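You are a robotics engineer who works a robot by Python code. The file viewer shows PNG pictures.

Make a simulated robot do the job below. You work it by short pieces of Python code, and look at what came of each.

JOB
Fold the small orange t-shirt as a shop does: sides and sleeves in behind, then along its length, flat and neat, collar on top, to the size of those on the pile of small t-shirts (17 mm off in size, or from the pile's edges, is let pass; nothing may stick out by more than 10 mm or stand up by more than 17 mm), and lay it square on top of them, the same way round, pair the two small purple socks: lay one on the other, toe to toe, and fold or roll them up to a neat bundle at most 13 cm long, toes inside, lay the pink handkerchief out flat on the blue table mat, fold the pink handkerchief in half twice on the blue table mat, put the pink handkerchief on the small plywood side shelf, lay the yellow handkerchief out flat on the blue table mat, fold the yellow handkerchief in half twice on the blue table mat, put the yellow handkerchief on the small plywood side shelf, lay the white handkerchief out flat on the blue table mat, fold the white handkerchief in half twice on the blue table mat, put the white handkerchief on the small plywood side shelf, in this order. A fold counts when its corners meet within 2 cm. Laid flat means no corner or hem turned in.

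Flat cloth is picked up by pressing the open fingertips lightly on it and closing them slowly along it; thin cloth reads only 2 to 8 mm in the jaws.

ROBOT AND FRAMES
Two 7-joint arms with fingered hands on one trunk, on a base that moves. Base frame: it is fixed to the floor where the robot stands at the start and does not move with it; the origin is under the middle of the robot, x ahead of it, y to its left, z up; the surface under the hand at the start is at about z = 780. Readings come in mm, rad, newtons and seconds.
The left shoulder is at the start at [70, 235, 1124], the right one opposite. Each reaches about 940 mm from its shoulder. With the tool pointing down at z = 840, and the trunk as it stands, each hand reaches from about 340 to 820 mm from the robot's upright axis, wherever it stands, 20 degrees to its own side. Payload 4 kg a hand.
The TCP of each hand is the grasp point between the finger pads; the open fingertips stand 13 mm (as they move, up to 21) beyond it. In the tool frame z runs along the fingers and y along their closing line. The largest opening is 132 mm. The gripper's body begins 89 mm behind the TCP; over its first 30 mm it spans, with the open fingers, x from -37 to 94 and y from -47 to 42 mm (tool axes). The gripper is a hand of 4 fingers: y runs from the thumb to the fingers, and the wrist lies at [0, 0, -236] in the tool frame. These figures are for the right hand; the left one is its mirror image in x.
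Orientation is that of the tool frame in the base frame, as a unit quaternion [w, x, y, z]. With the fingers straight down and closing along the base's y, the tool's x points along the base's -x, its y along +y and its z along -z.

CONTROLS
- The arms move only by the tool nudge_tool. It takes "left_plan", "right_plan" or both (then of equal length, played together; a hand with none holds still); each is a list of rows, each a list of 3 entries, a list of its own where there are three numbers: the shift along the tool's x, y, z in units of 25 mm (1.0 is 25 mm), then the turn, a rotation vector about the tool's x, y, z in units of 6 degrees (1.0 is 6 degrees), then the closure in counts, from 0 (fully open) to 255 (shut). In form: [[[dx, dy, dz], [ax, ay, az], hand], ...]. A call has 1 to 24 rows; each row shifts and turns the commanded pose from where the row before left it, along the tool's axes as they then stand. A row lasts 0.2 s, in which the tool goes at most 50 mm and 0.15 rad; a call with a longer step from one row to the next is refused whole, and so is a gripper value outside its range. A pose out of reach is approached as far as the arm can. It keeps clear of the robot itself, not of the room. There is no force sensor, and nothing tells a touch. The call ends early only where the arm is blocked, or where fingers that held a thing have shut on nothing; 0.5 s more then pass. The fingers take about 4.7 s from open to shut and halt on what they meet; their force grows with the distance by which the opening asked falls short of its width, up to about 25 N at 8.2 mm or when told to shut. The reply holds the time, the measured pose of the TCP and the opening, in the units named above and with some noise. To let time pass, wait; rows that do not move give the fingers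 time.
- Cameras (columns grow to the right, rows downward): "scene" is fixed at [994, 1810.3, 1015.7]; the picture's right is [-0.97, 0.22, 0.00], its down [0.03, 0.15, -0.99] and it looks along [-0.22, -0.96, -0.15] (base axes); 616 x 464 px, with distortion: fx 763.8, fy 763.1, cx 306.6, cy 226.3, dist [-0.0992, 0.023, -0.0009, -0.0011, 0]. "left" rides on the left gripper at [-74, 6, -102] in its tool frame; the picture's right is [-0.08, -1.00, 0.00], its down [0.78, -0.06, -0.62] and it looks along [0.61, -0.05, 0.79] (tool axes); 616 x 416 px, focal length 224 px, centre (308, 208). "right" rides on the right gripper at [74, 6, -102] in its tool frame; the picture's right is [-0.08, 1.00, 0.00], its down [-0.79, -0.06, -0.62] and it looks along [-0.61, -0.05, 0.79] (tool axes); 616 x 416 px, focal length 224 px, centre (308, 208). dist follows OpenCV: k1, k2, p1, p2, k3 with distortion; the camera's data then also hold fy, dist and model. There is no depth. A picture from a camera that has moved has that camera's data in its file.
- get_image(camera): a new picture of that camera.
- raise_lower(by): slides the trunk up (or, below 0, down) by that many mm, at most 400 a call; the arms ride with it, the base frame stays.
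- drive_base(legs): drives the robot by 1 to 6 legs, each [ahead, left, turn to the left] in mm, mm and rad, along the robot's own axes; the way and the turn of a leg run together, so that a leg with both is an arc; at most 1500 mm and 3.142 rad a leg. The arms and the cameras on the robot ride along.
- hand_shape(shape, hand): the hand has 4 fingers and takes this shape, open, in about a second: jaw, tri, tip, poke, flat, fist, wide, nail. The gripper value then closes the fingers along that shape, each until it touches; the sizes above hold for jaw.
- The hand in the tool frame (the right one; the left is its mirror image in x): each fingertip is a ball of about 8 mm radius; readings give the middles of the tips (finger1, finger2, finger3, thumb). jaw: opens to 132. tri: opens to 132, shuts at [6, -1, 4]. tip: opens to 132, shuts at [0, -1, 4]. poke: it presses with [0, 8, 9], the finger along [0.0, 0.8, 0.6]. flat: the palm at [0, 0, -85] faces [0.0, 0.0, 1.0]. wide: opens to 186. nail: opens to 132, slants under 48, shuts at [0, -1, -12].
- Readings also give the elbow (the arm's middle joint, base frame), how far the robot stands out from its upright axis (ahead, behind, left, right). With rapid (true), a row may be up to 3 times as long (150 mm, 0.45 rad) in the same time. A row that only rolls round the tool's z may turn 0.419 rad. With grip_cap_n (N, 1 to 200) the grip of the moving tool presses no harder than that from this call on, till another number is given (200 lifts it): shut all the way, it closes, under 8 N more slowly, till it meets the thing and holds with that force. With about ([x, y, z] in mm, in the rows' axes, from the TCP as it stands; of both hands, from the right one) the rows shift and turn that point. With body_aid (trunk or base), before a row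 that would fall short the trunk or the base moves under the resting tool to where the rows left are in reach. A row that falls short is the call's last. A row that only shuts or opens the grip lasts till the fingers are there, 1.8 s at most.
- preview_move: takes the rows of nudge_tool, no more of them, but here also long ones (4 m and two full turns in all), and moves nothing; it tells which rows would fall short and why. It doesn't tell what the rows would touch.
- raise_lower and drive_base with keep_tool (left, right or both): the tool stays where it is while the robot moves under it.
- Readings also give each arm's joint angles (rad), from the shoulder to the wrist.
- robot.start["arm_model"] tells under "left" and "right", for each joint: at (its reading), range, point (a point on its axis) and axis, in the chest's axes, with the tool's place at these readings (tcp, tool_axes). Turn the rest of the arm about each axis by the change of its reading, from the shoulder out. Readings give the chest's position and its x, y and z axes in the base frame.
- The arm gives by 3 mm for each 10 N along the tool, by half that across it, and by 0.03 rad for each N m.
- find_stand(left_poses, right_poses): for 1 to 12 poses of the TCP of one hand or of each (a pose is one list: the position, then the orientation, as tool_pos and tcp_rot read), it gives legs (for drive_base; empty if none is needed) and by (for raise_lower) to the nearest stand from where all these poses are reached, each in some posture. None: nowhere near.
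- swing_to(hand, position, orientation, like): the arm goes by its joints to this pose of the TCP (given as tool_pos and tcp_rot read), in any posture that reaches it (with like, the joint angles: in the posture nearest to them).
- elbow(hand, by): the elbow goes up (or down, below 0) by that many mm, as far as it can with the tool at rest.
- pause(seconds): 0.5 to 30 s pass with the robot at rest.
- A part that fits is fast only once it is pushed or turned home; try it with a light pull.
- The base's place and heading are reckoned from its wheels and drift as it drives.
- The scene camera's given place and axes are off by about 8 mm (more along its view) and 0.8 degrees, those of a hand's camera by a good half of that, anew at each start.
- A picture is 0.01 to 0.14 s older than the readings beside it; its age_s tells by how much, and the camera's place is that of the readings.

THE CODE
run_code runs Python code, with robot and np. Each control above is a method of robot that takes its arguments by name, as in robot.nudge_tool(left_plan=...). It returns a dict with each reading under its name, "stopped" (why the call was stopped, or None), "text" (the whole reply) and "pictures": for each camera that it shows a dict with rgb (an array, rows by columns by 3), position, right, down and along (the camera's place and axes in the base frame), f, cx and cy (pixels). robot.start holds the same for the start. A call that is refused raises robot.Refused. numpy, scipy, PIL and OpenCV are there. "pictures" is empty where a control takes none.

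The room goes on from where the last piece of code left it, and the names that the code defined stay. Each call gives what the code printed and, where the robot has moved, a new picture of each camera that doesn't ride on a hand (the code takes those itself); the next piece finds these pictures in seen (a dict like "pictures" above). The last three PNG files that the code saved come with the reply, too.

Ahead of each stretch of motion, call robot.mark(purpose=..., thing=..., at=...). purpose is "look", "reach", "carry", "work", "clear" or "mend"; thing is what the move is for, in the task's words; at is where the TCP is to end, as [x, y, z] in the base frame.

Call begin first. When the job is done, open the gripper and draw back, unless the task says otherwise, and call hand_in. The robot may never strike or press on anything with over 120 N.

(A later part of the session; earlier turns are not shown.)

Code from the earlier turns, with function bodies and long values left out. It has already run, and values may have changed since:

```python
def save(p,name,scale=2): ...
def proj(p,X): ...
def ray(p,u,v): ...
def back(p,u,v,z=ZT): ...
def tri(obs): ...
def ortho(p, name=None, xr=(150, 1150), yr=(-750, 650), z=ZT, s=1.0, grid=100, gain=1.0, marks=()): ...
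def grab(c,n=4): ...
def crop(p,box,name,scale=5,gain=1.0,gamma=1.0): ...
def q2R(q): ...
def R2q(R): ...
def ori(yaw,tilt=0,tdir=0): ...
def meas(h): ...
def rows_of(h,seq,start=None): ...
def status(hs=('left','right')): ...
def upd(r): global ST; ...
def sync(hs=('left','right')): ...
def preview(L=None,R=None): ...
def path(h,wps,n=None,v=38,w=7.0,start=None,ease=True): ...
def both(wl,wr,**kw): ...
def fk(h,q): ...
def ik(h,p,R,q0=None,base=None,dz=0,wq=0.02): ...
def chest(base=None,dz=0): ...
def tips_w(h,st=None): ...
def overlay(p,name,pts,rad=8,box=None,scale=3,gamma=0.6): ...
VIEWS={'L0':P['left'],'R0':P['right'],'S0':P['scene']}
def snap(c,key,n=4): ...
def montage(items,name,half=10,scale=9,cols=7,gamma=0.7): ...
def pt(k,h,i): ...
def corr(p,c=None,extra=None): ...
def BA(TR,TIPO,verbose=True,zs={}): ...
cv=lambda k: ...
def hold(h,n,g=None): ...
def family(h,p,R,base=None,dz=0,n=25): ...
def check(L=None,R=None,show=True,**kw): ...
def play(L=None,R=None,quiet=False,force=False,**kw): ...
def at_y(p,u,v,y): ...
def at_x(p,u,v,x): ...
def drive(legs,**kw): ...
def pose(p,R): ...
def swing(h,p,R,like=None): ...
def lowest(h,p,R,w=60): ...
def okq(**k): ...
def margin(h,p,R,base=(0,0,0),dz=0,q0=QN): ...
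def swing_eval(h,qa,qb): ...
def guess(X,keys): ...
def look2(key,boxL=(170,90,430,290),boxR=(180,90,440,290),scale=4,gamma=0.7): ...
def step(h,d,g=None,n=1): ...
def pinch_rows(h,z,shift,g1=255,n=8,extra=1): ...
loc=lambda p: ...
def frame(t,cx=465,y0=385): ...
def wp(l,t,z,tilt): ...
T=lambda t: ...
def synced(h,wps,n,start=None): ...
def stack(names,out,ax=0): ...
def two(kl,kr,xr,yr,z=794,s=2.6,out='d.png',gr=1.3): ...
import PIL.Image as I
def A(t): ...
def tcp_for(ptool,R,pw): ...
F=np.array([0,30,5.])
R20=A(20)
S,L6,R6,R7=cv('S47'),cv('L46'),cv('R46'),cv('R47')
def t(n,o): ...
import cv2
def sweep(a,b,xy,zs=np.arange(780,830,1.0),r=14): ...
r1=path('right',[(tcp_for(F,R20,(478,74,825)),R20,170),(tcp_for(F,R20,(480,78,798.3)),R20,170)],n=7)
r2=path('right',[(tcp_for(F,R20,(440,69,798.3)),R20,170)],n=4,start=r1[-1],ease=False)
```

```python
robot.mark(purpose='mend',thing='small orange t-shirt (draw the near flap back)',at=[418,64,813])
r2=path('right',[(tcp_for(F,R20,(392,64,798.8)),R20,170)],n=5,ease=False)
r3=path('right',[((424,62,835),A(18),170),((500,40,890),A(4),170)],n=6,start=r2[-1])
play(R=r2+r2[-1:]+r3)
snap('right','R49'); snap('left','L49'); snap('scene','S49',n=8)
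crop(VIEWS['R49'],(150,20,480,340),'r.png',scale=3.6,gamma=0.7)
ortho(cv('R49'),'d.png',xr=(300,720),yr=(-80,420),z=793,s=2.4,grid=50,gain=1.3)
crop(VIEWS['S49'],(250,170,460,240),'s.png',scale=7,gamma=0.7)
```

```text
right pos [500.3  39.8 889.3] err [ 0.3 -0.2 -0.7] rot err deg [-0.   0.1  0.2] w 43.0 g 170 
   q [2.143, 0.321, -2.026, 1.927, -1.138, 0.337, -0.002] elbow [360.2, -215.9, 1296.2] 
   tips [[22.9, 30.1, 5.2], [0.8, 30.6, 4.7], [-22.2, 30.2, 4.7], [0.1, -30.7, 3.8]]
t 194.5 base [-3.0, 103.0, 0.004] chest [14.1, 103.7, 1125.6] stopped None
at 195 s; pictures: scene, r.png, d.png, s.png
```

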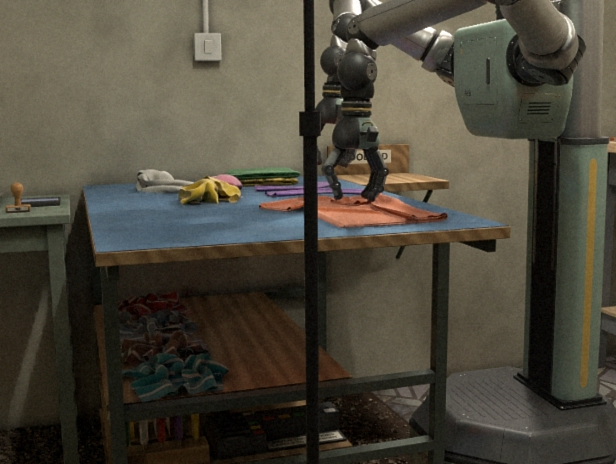

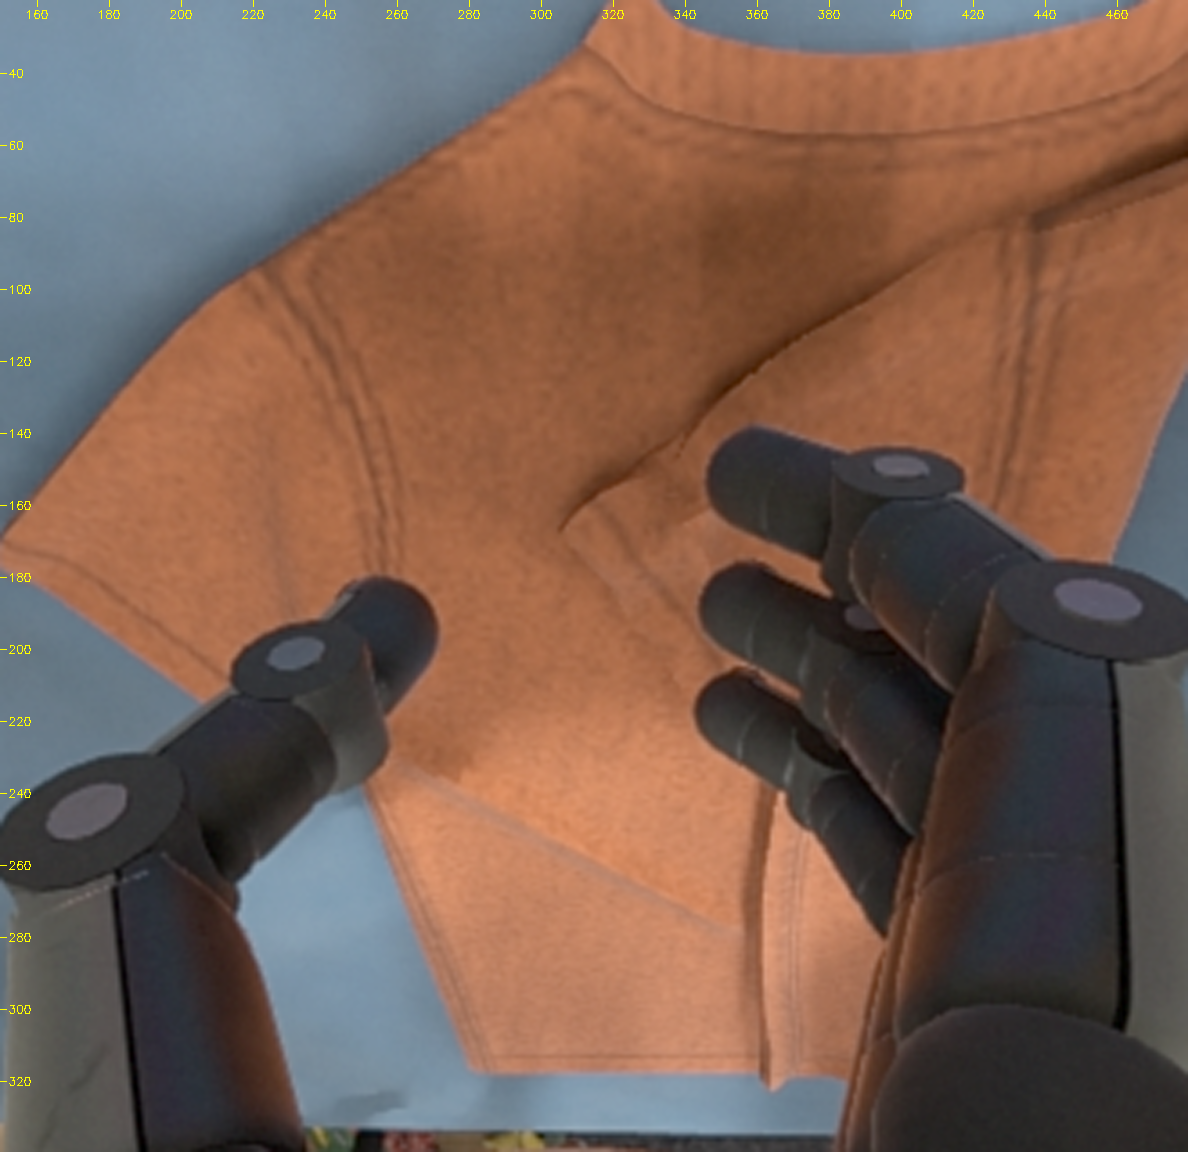

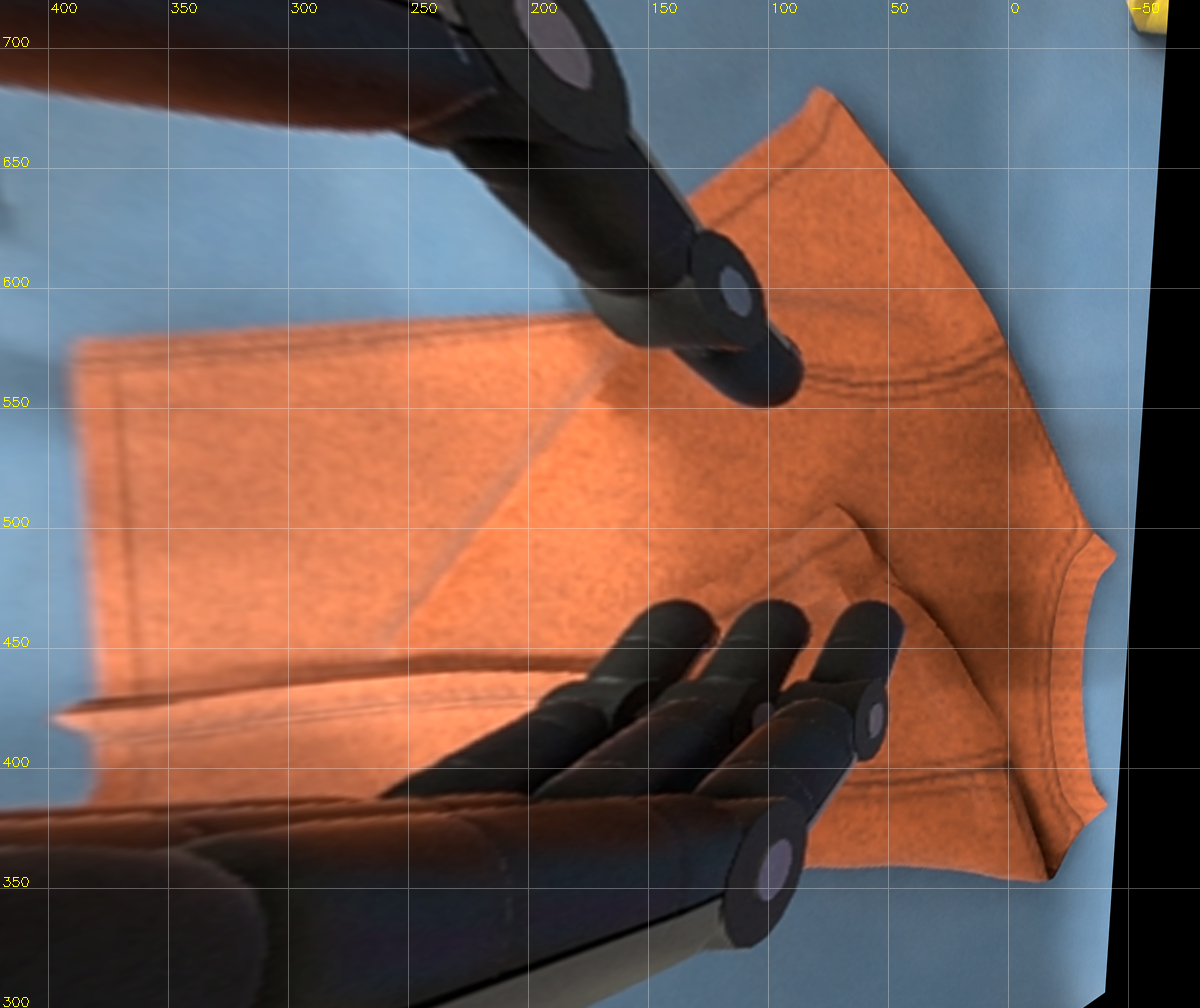

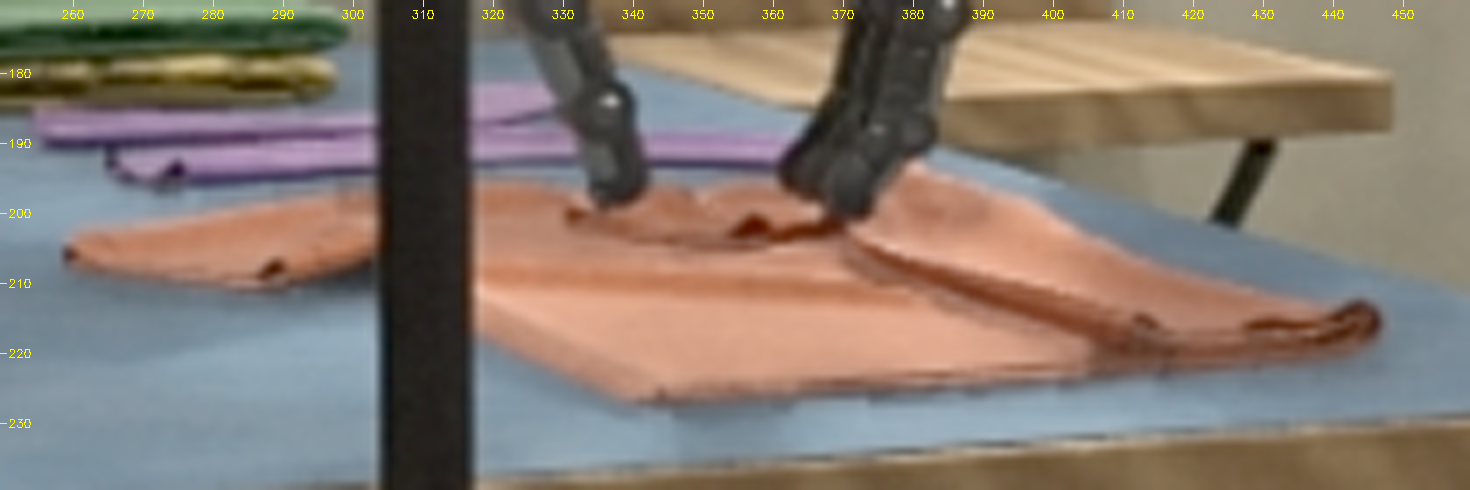

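```python
for t_ in (25,35,45,55):
    L=path('left',[((502,365,813),A(t_),255),((470,365,840),A(t_),170)],n=20)
    R=path('right',[((432,82,822),A(t_),255),((400,82,850),A(t_),170)],n=20)
    print(t_, okq(L=L), okq(R=R))
L=path('left',[((502,365,813),A(50),255),((470,365,840),A(50),170)],n=20)
R=path('right',[((432,82,822),A(50),255),((400,82,850),A(50),170)],n=20)
check(L=L,R=R)
```

```text
25 True True
35 True True
45 False False
55 False False
left hand would fall short: row 19, 20 (row 19: joint 4 at its end (1 is at the shoulder); short by 16.0 mm and 0.0 rad; the last pose is in reach with the trunk moved by 50.0 mm; with body_aid the robot looks for a place from which the rows are in reach)
right hand would fall short: row 16, 17, 19, 20 (row 16: the arm would meet the robot's body; short by 6.0 mm and 0.052 rad; the last pose is in reach with the trunk moved by 50.0 mm; with body_aid the robot looks for a place from which the rows are in reach)
at 195 s; pictures: scene
```

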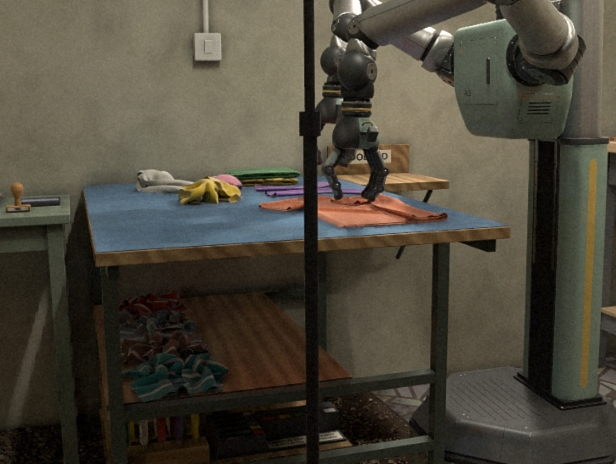

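```python
robot.mark(purpose='reach',thing='small orange t-shirt (far hem corner and far sleeve)',at=[648,84,796])
r=robot.raise_lower(by=70,keep_tool='both'); upd(r); print(r['stopped']); status()
Ll,Rr=both([((547,372,830),A(-1.5),170),((547.5,368,796),A(-1.5),170)],[((640,80,835),A(-1.5),170),((647,84,796),A(-1.5),170)])
play(L=Ll,R=Rr)
print(tips_w('left'),tips_w('right'))
look2('50')
```

```text
None
left pos [548.6 384.  850. ] err [0.6 0.  0. ] rot err deg [-0.2 -0.  -0.2] w 43.8 g 170 
   q [1.998, 0.74, -2.288, 1.796, -1.066, 0.173, -0.571] elbow [325.9, 555.1, 1287.1] 
   tips [[-22.8, 30.2, 4.8], [0.2, 29.8, 4.6], [23.4, 30.7, 5.5], [-0.9, -32.1, 4.3]]
right pos [500.2  40.  888.3] err [ 0.2  0.  -1.7] rot err deg [-0.1  0.   0.1] w 43.0 g 170 
   q [2.019, 0.291, -2.096, 1.92, -1.068, 0.192, 0.009] elbow [381.9, -207.1, 1327.0] 
   tips [[22.9, 30.1, 5.2], [0.8, 30.6, 4.7], [-22.2, 30.2, 4.7], [0.1, -30.7, 3.8]]
t 196.3 base [-3.0, 103.0, 0.004] chest [15.4, 104.1, 1194.4] stopped None
left pos [548.6 367.8 798.7] err [ 1.1 -0.2  2.7] rot err deg [-0.2 -0.5  0. ] w 44.1 g 170 
   q [1.798, 0.695, -2.168, 1.679, -1.107, 0.131, -0.609] elbow [349.9, 540.3, 1240.1] 
   tips [[-22.8, 30.2, 4.8], [0.2, 29.8, 4.6], [23.4, 30.7, 5.5], [-0.9, -32.1, 4.3]]
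right pos [647.2  84.  798.9] err [0.2 0.  2.9] rot err deg [-0.1  0.   0. ] w 43.0 g 170 
   q [1.672, -0.094, -2.204, 0.885, -1.114, 0.485, -0.515] elbow [411.9, -74.9, 1210.0] 
   tips [[22.9, 30.1, 5.2], [0.8, 30.6, 4.7], [-22.2, 30.2, 4.7], [0.0, -29.9, 3.2]]
t 198.2 base [-3.0, 103.0, 0.004] chest [14.6, 104.0, 1194.7] stopped None
[[518.3 390.6 794.3]
 [518.7 367.6 794.6]
 [517.8 344.4 793.8]
 [580.6 368.7 793.9]] [[617.   61.1 794.5]
 [616.5  83.2 795. ]
 [616.9 106.2 795. ]
 [677.   84.  794.9]]
at 198 s; pictures: scene, l.png, r.png
```

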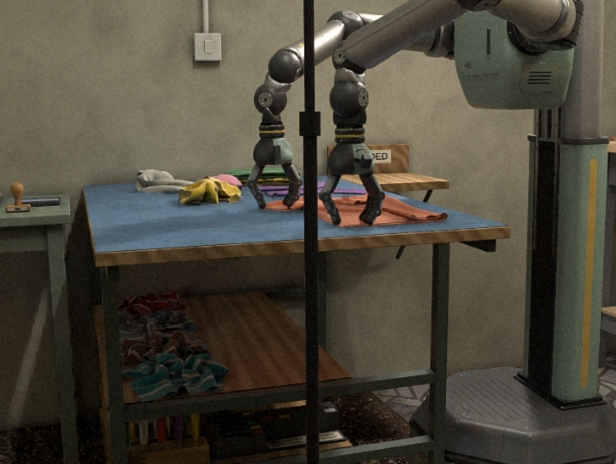

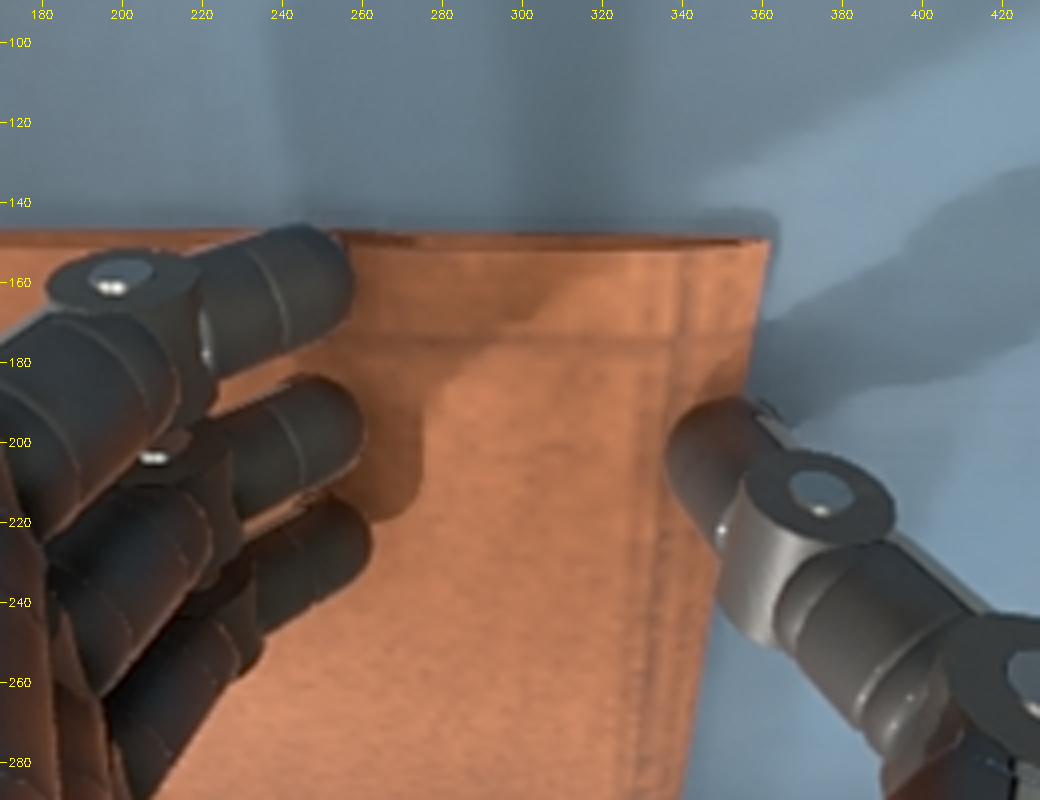

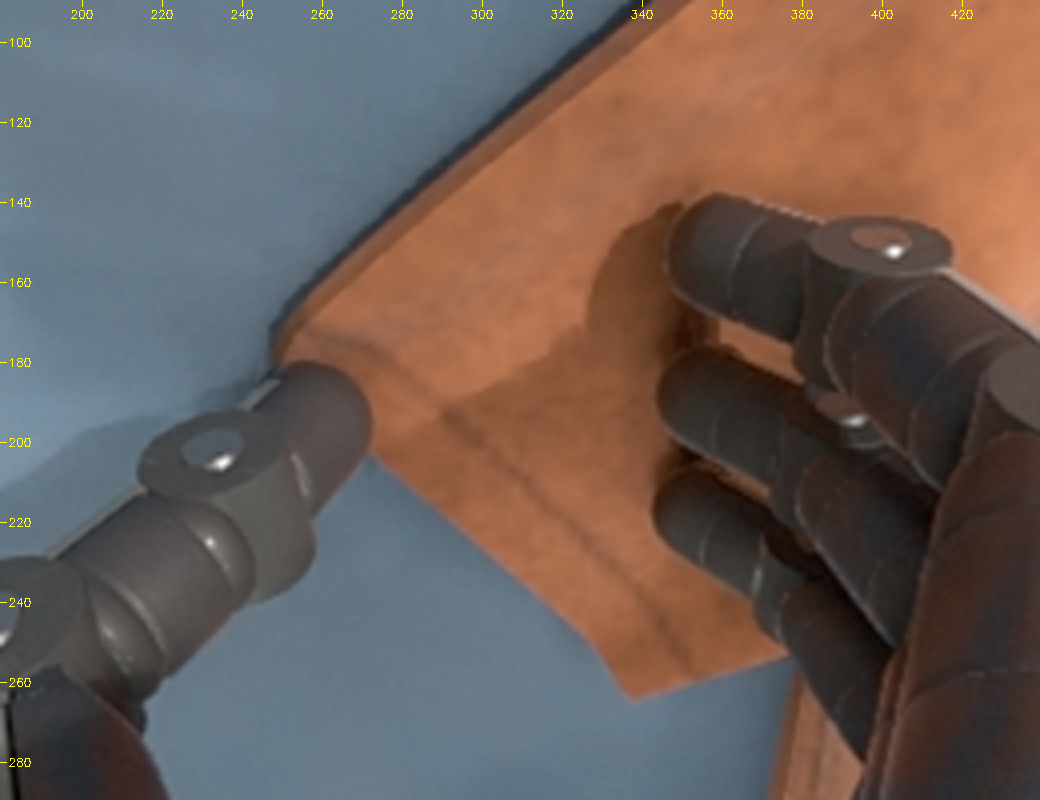

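```python
robot.mark(purpose='work',thing='small orange t-shirt (pinch far hem corner and far sleeve)',at=[626,84,796])
play(L=pinch_rows('left',796.3,(-20,0,0),n=8,extra=2),R=pinch_rows('right',796.3,(-20,0,0),n=8,extra=2))
look2('51'); snap('scene','S51',n=8)
crop(VIEWS['S51'],(250,170,460,240),'s.png',scale=7,gamma=0.7)
```

```text
left pos [529.4 368.  798.2] err [1.9 0.  1.9] rot err deg [-0.1 -0.4  0. ] w 3.8 g 255.0 
   q [1.805, 0.733, -2.164, 1.758, -1.115, 0.098, -0.576] elbow [340.8, 551.0, 1239.9] 
   tips [[-22.6, -1.1, 0.1], [0.0, 14.5, 5.9], [23.0, -0.5, 1.0], [-0.2, -1.2, -0.9]]
right pos [628.   84.5 798.1] err [1.  0.5 1.8] rot err deg [0.  0.1 0. ] w 3.5 g 255.0 
   q [1.689, -0.035, -2.155, 1.028, -1.115, 0.412, -0.454] elbow [414.0, -95.0, 1217.0] 
   tips [[23.6, -1.4, 0.2], [-0.1, 13.7, 4.9], [-22.2, -0.5, 0.6], [-0.5, -0.3, -0.2]]
t 200.8 base [-3.0, 103.0, 0.004] chest [15.5, 103.8, 1194.2] stopped None
at 201 s; pictures: scene, l.png, r.png, s.png
```

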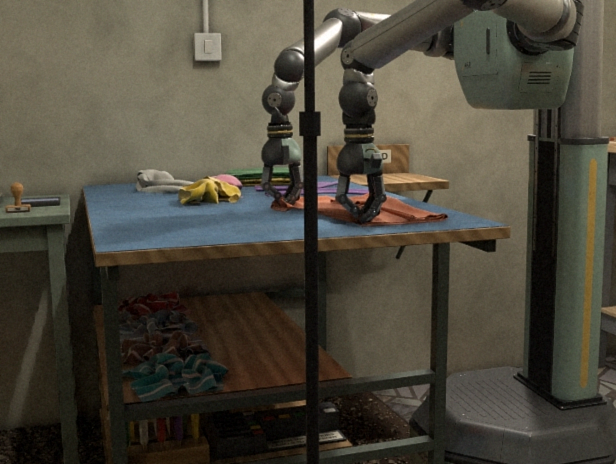

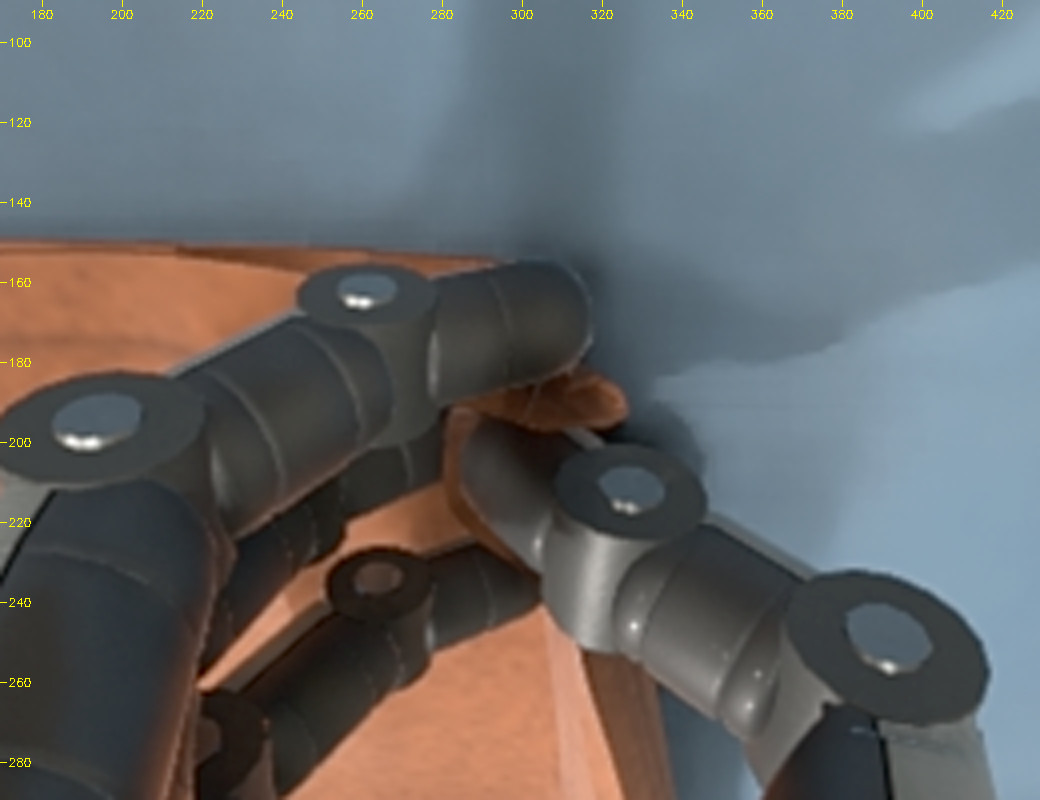

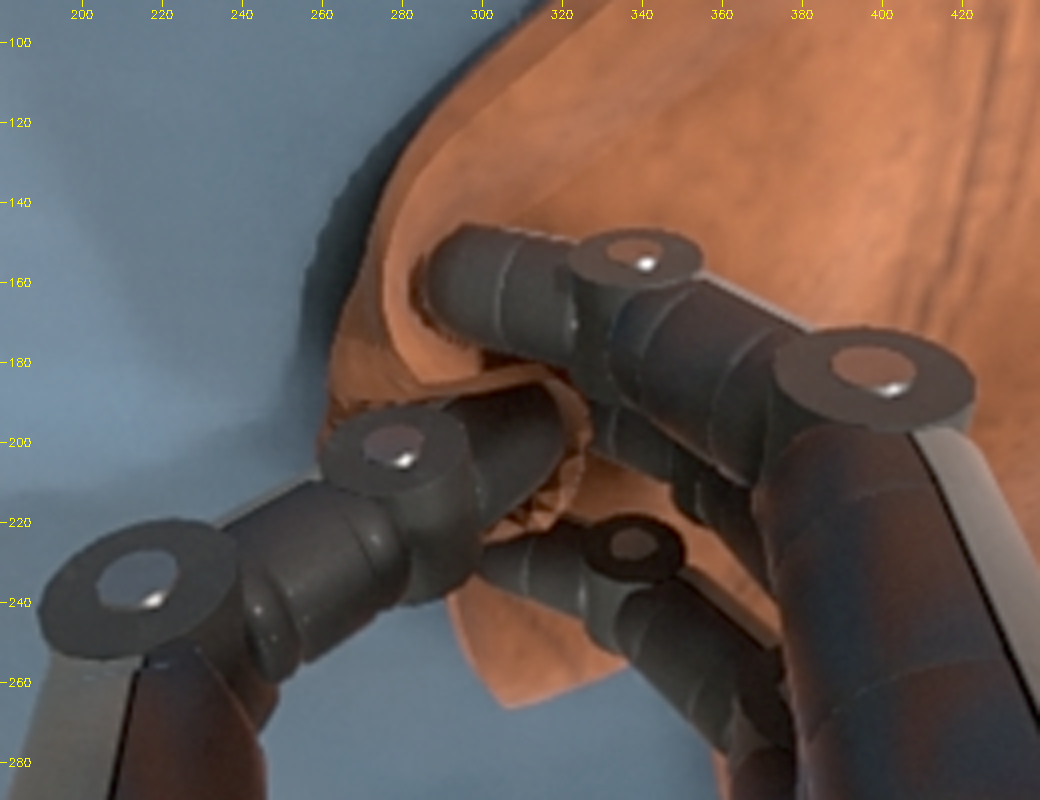

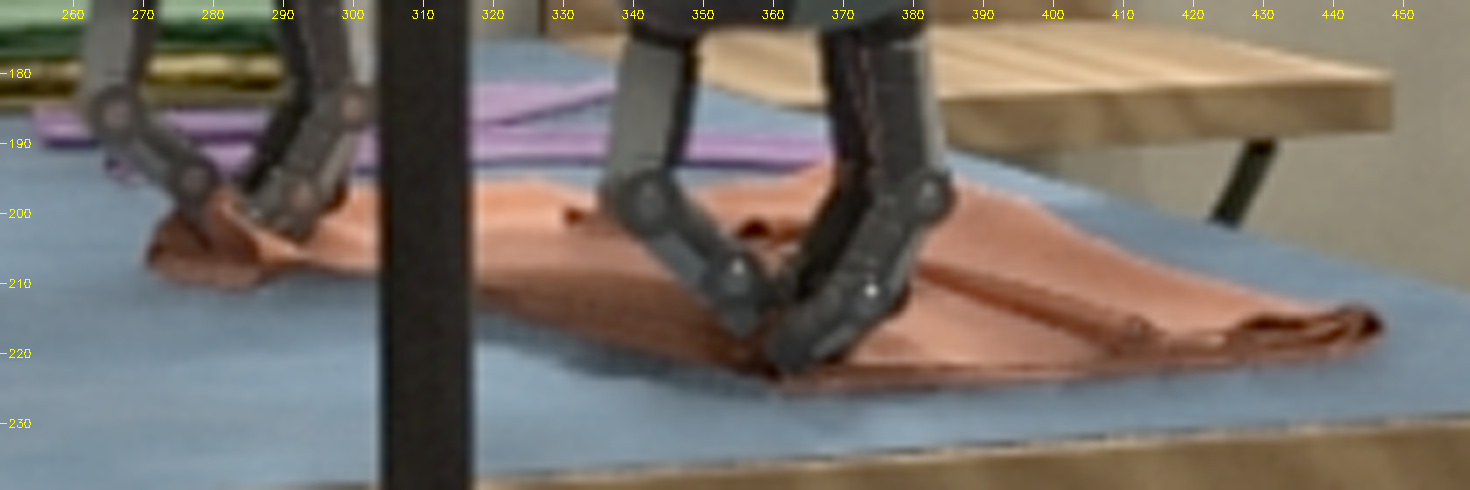

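```python
robot.mark(purpose='work',thing='small orange t-shirt (fold far side and sleeve in)',at=[452,84,830])
Rr=synced('right',[((596,84,836),A(11),255),((545,84,864),A(26),255),((490,84,852),A(40),255),((452,84,830),A(50),255)],n=15)
Ll=synced('left',[((527,368,803),A(6),255),((522,368,813),A(22),255),((515,368,817),A(38),255),((509,368,817),A(50),255)],n=15)
play(L=Ll,R=Rr)
look2('52'); snap('scene','S52',n=8)
I.fromarray(np.vstack([VIEWS['L52']['rgb'],VIEWS['R52']['rgb']]).astype(np.uint8)).resize((616*2,832*2),I.LANCZOS).save('lr.png')
two('L52','R52',(300,650),(-80,440),z=795,s=2.0)
crop(VIEWS['S52'],(280,150,490,240),'s.png',scale=7,gamma=0.7)
```

```text
right hand would fall short: row 15 (row 15: the arm would meet the robot's body; short by 4.0 mm and 0.017 rad; another posture of the arm reaches the last pose; with body_aid the robot looks for a place from which the rows are in reach)
Traceback (most recent call last):
  File "code89", line 4, in <module>
    play(L=Ll,R=Rr)
    ~~~~^^^^^^^^^^^
  File "code12", line 16, in play
    raise RuntimeError('not run: preview fails at chunk %d'%i)
RuntimeError: not run: preview fails at chunk 0
at 201 s; pictures: scene
```

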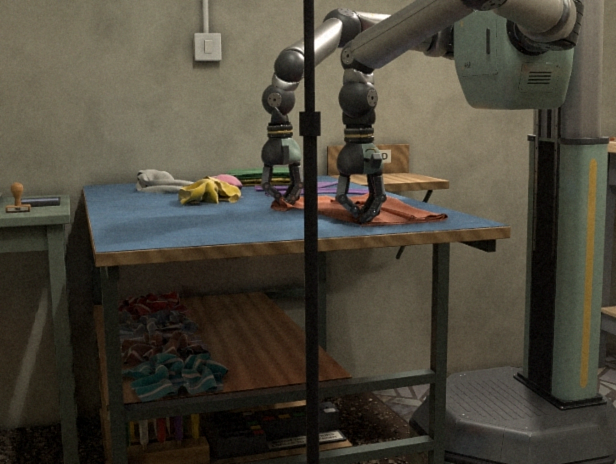

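```python
for t_ in (44,40,36,32):
    Rr=synced('right',[((596,84,836),A(t_*.22),255),((545,84,864),A(t_*.52),255),((490,84,852),A(t_*.8),255),((445,84,828),A(t_),255)],n=15)
    r2=path('right',[((452,84,838),A(t_),170),((420,84,860),A(t_-8),170),((410,70,890),A(t_-20),170)],n=9,start=Rr[-1])
    print(t_,okq(R=Rr),okq(R=Rr+r2))
Ll=synced('left',[((527,368,803),A(6),255),((522,368,813),A(22),255),((515,368,817),A(38),255),((509,368,817),A(50),255)],n=15)
l2=path('left',[((519,368,829),A(50),170),((478,368,850),A(46),170),((460,372,890),A(25),170)],n=9,start=Ll[-1])
print(okq(L=Ll+l2))
```

```text
44 True True
40 True True
36 True True
32 True True
True
at 201 s; pictures: scene
```

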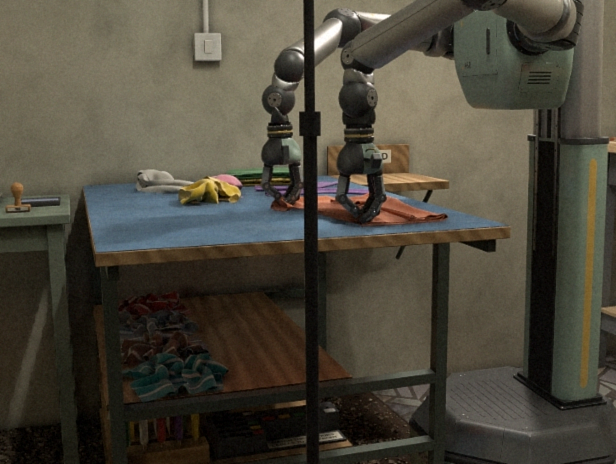

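```python
robot.mark(purpose='work',thing='small orange t-shirt (fold far side and sleeve in)',at=[452,84,830])
t_=44
Rr=synced('right',[((596,84,836),A(t_*.22),255),((545,84,864),A(t_*.52),255),((490,84,852),A(t_*.8),255),((452,84,830),A(t_),255)],n=15)
play(L=Ll,R=Rr)
snap('left','L52'); snap('right','R52'); snap('scene','S52',n=8)
def lr(k): I.fromarray(np.vstack([VIEWS['L'+k]['rgb'],VIEWS['R'+k]['rgb']]).astype(np.uint8)).resize((616*2,832*2),I.LANCZOS).save('lr.png')
two('L52','R52',(300,650),(-80,440),z=795,s=2.0)
lr('52')
crop(VIEWS['S52'],(280,150,490,240),'s.png',scale=7,gamma=0.7)
```

```text
left pos [508.8 368.  817.4] err [-0.2  0.   0.4] rot err deg [-0.1  0.5 -0.2] w 0.0 g 255 
   q [1.382, 1.239, -2.196, 2.344, 0.185, -1.054, -1.541] elbow [200.9, 657.8, 1150.0] 
   tips [[-23.0, -4.4, -0.8], [0.1, 16.0, 6.9], [22.8, -4.2, -0.8], [0.1, 2.1, -2.2]]
right pos [452.6  84.3 828.9] err [ 0.6  0.3 -1.1] rot err deg [-0.3  0.1  0.1] w 0.0 g 255 
   q [1.864, -0.291, -2.278, 2.208, -1.424, -0.696, 1.042] elbow [387.1, -10.0, 1268.0] 
   tips [[22.6, -6.6, 0.1], [0.4, 15.8, 8.8], [-23.0, -7.0, -0.1], [0.0, 4.3, -2.4]]
t 204.7 base [-3.0, 103.0, 0.004] chest [14.2, 104.9, 1194.5] stopped None
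at 205 s; pictures: scene, d.png, lr.png, s.png
```

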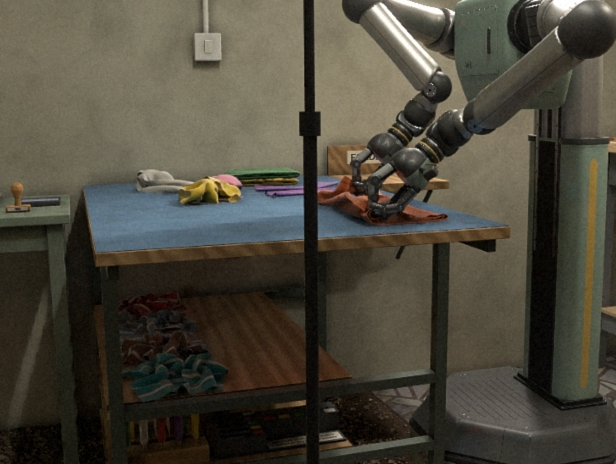

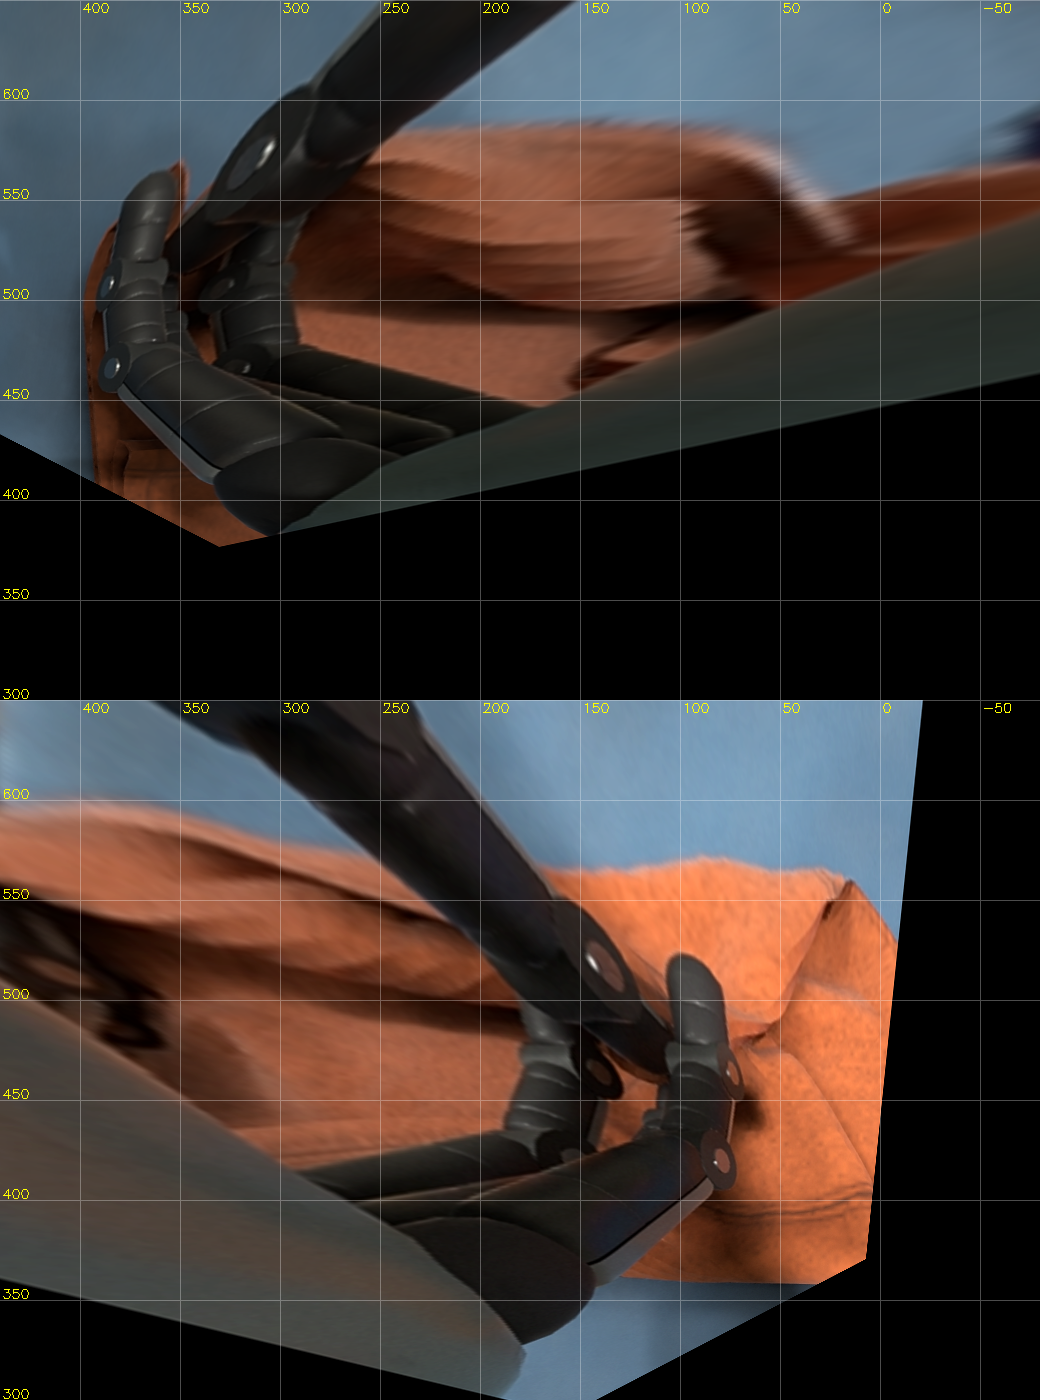

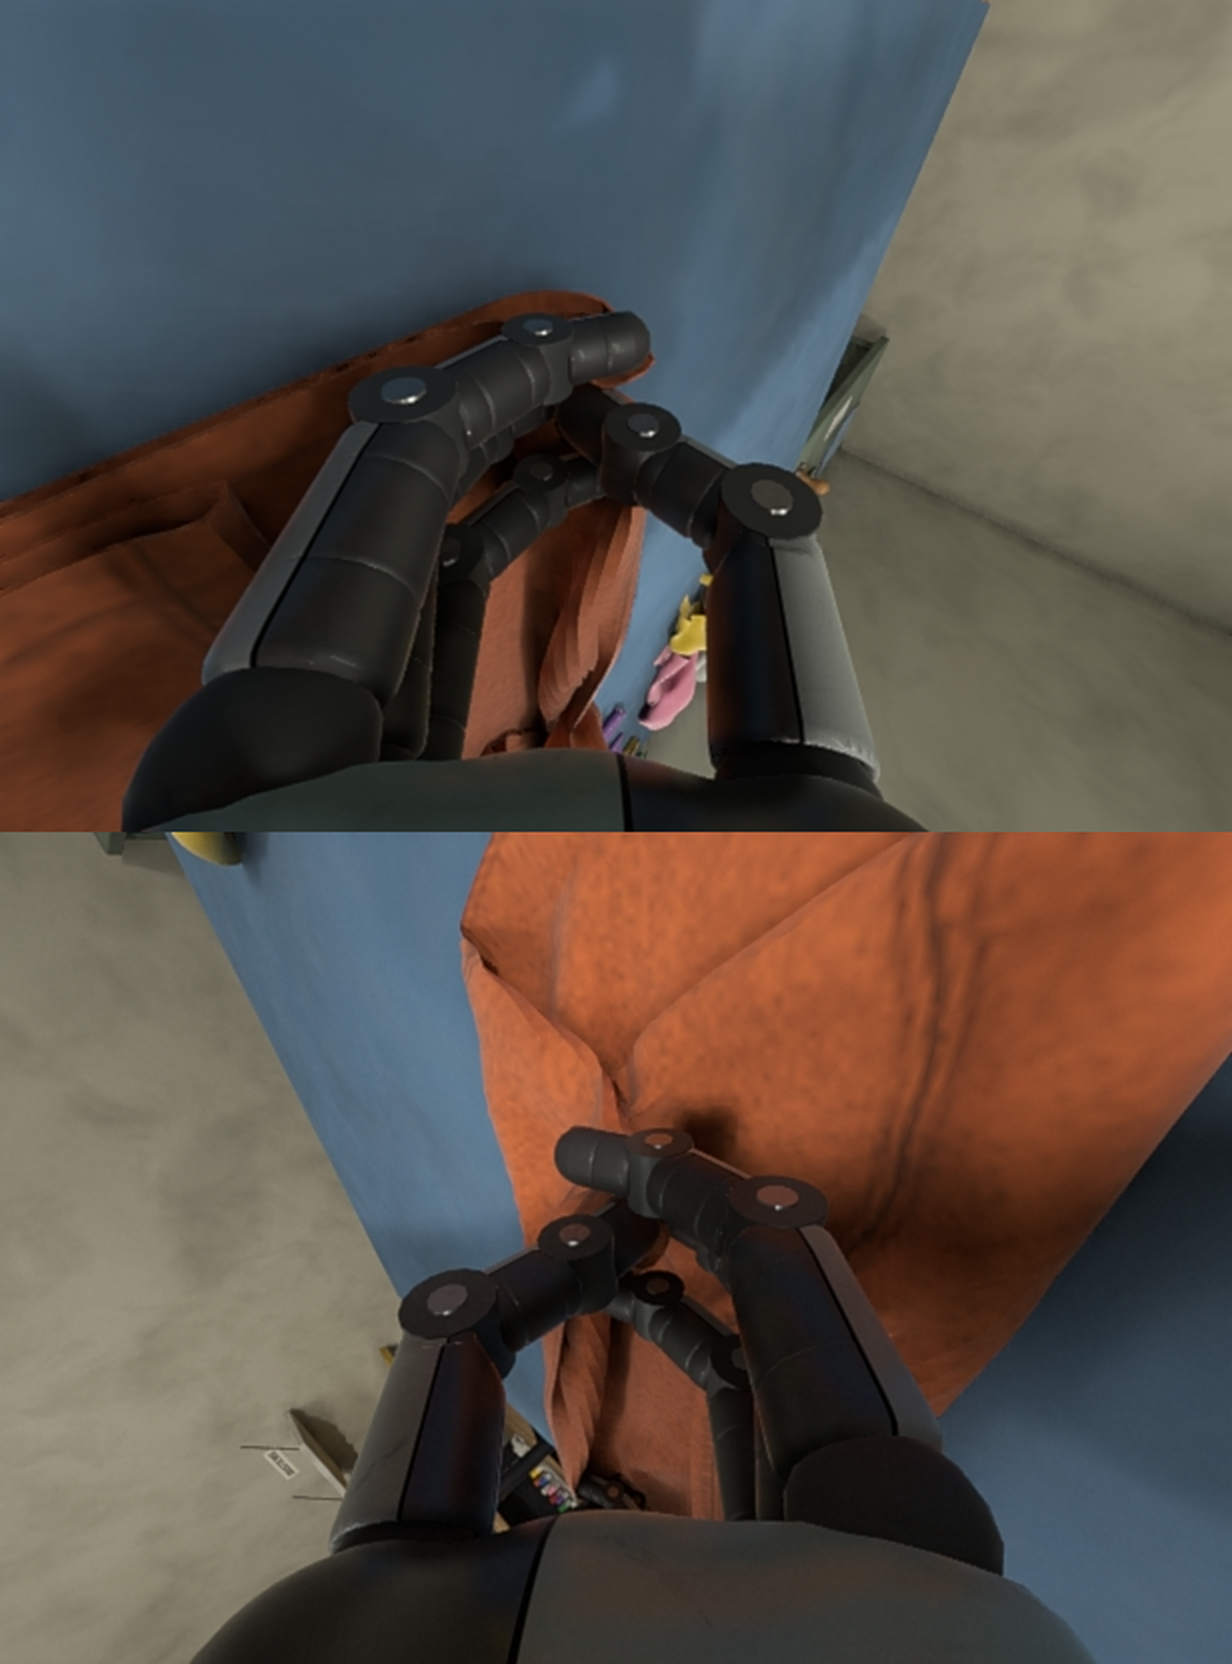

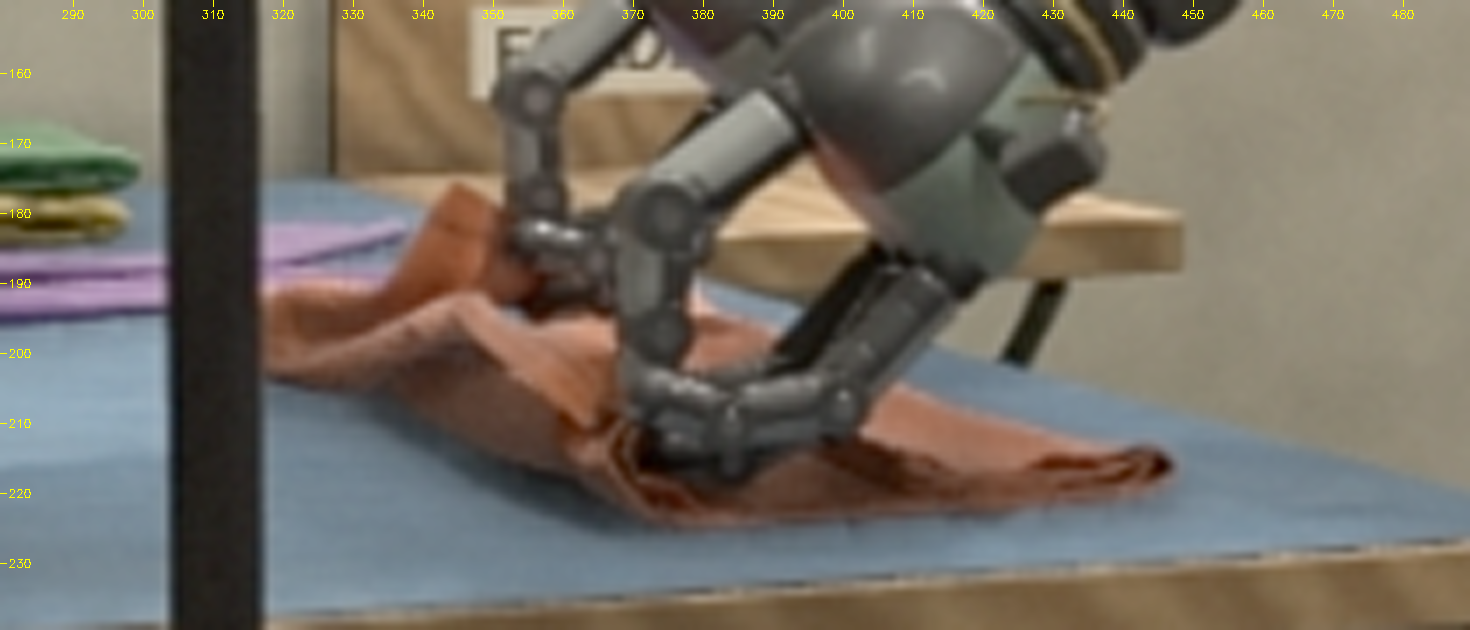

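```python
snap('left','L52',n=12); snap('right','R52',n=12); snap('scene','S52',n=16)
crop(VIEWS['L52'],(225,130,355,390),'l.png',scale=5.5,gamma=0.55)
crop(VIEWS['R52'],(220,20,370,345),'r.png',scale=4.6,gamma=0.6)
crop(VIEWS['S52'],(312,170,402,230),'s.png',scale=14,gamma=0.6)
```

```text
at 205 s; pictures: l.png, r.png, s.png
```

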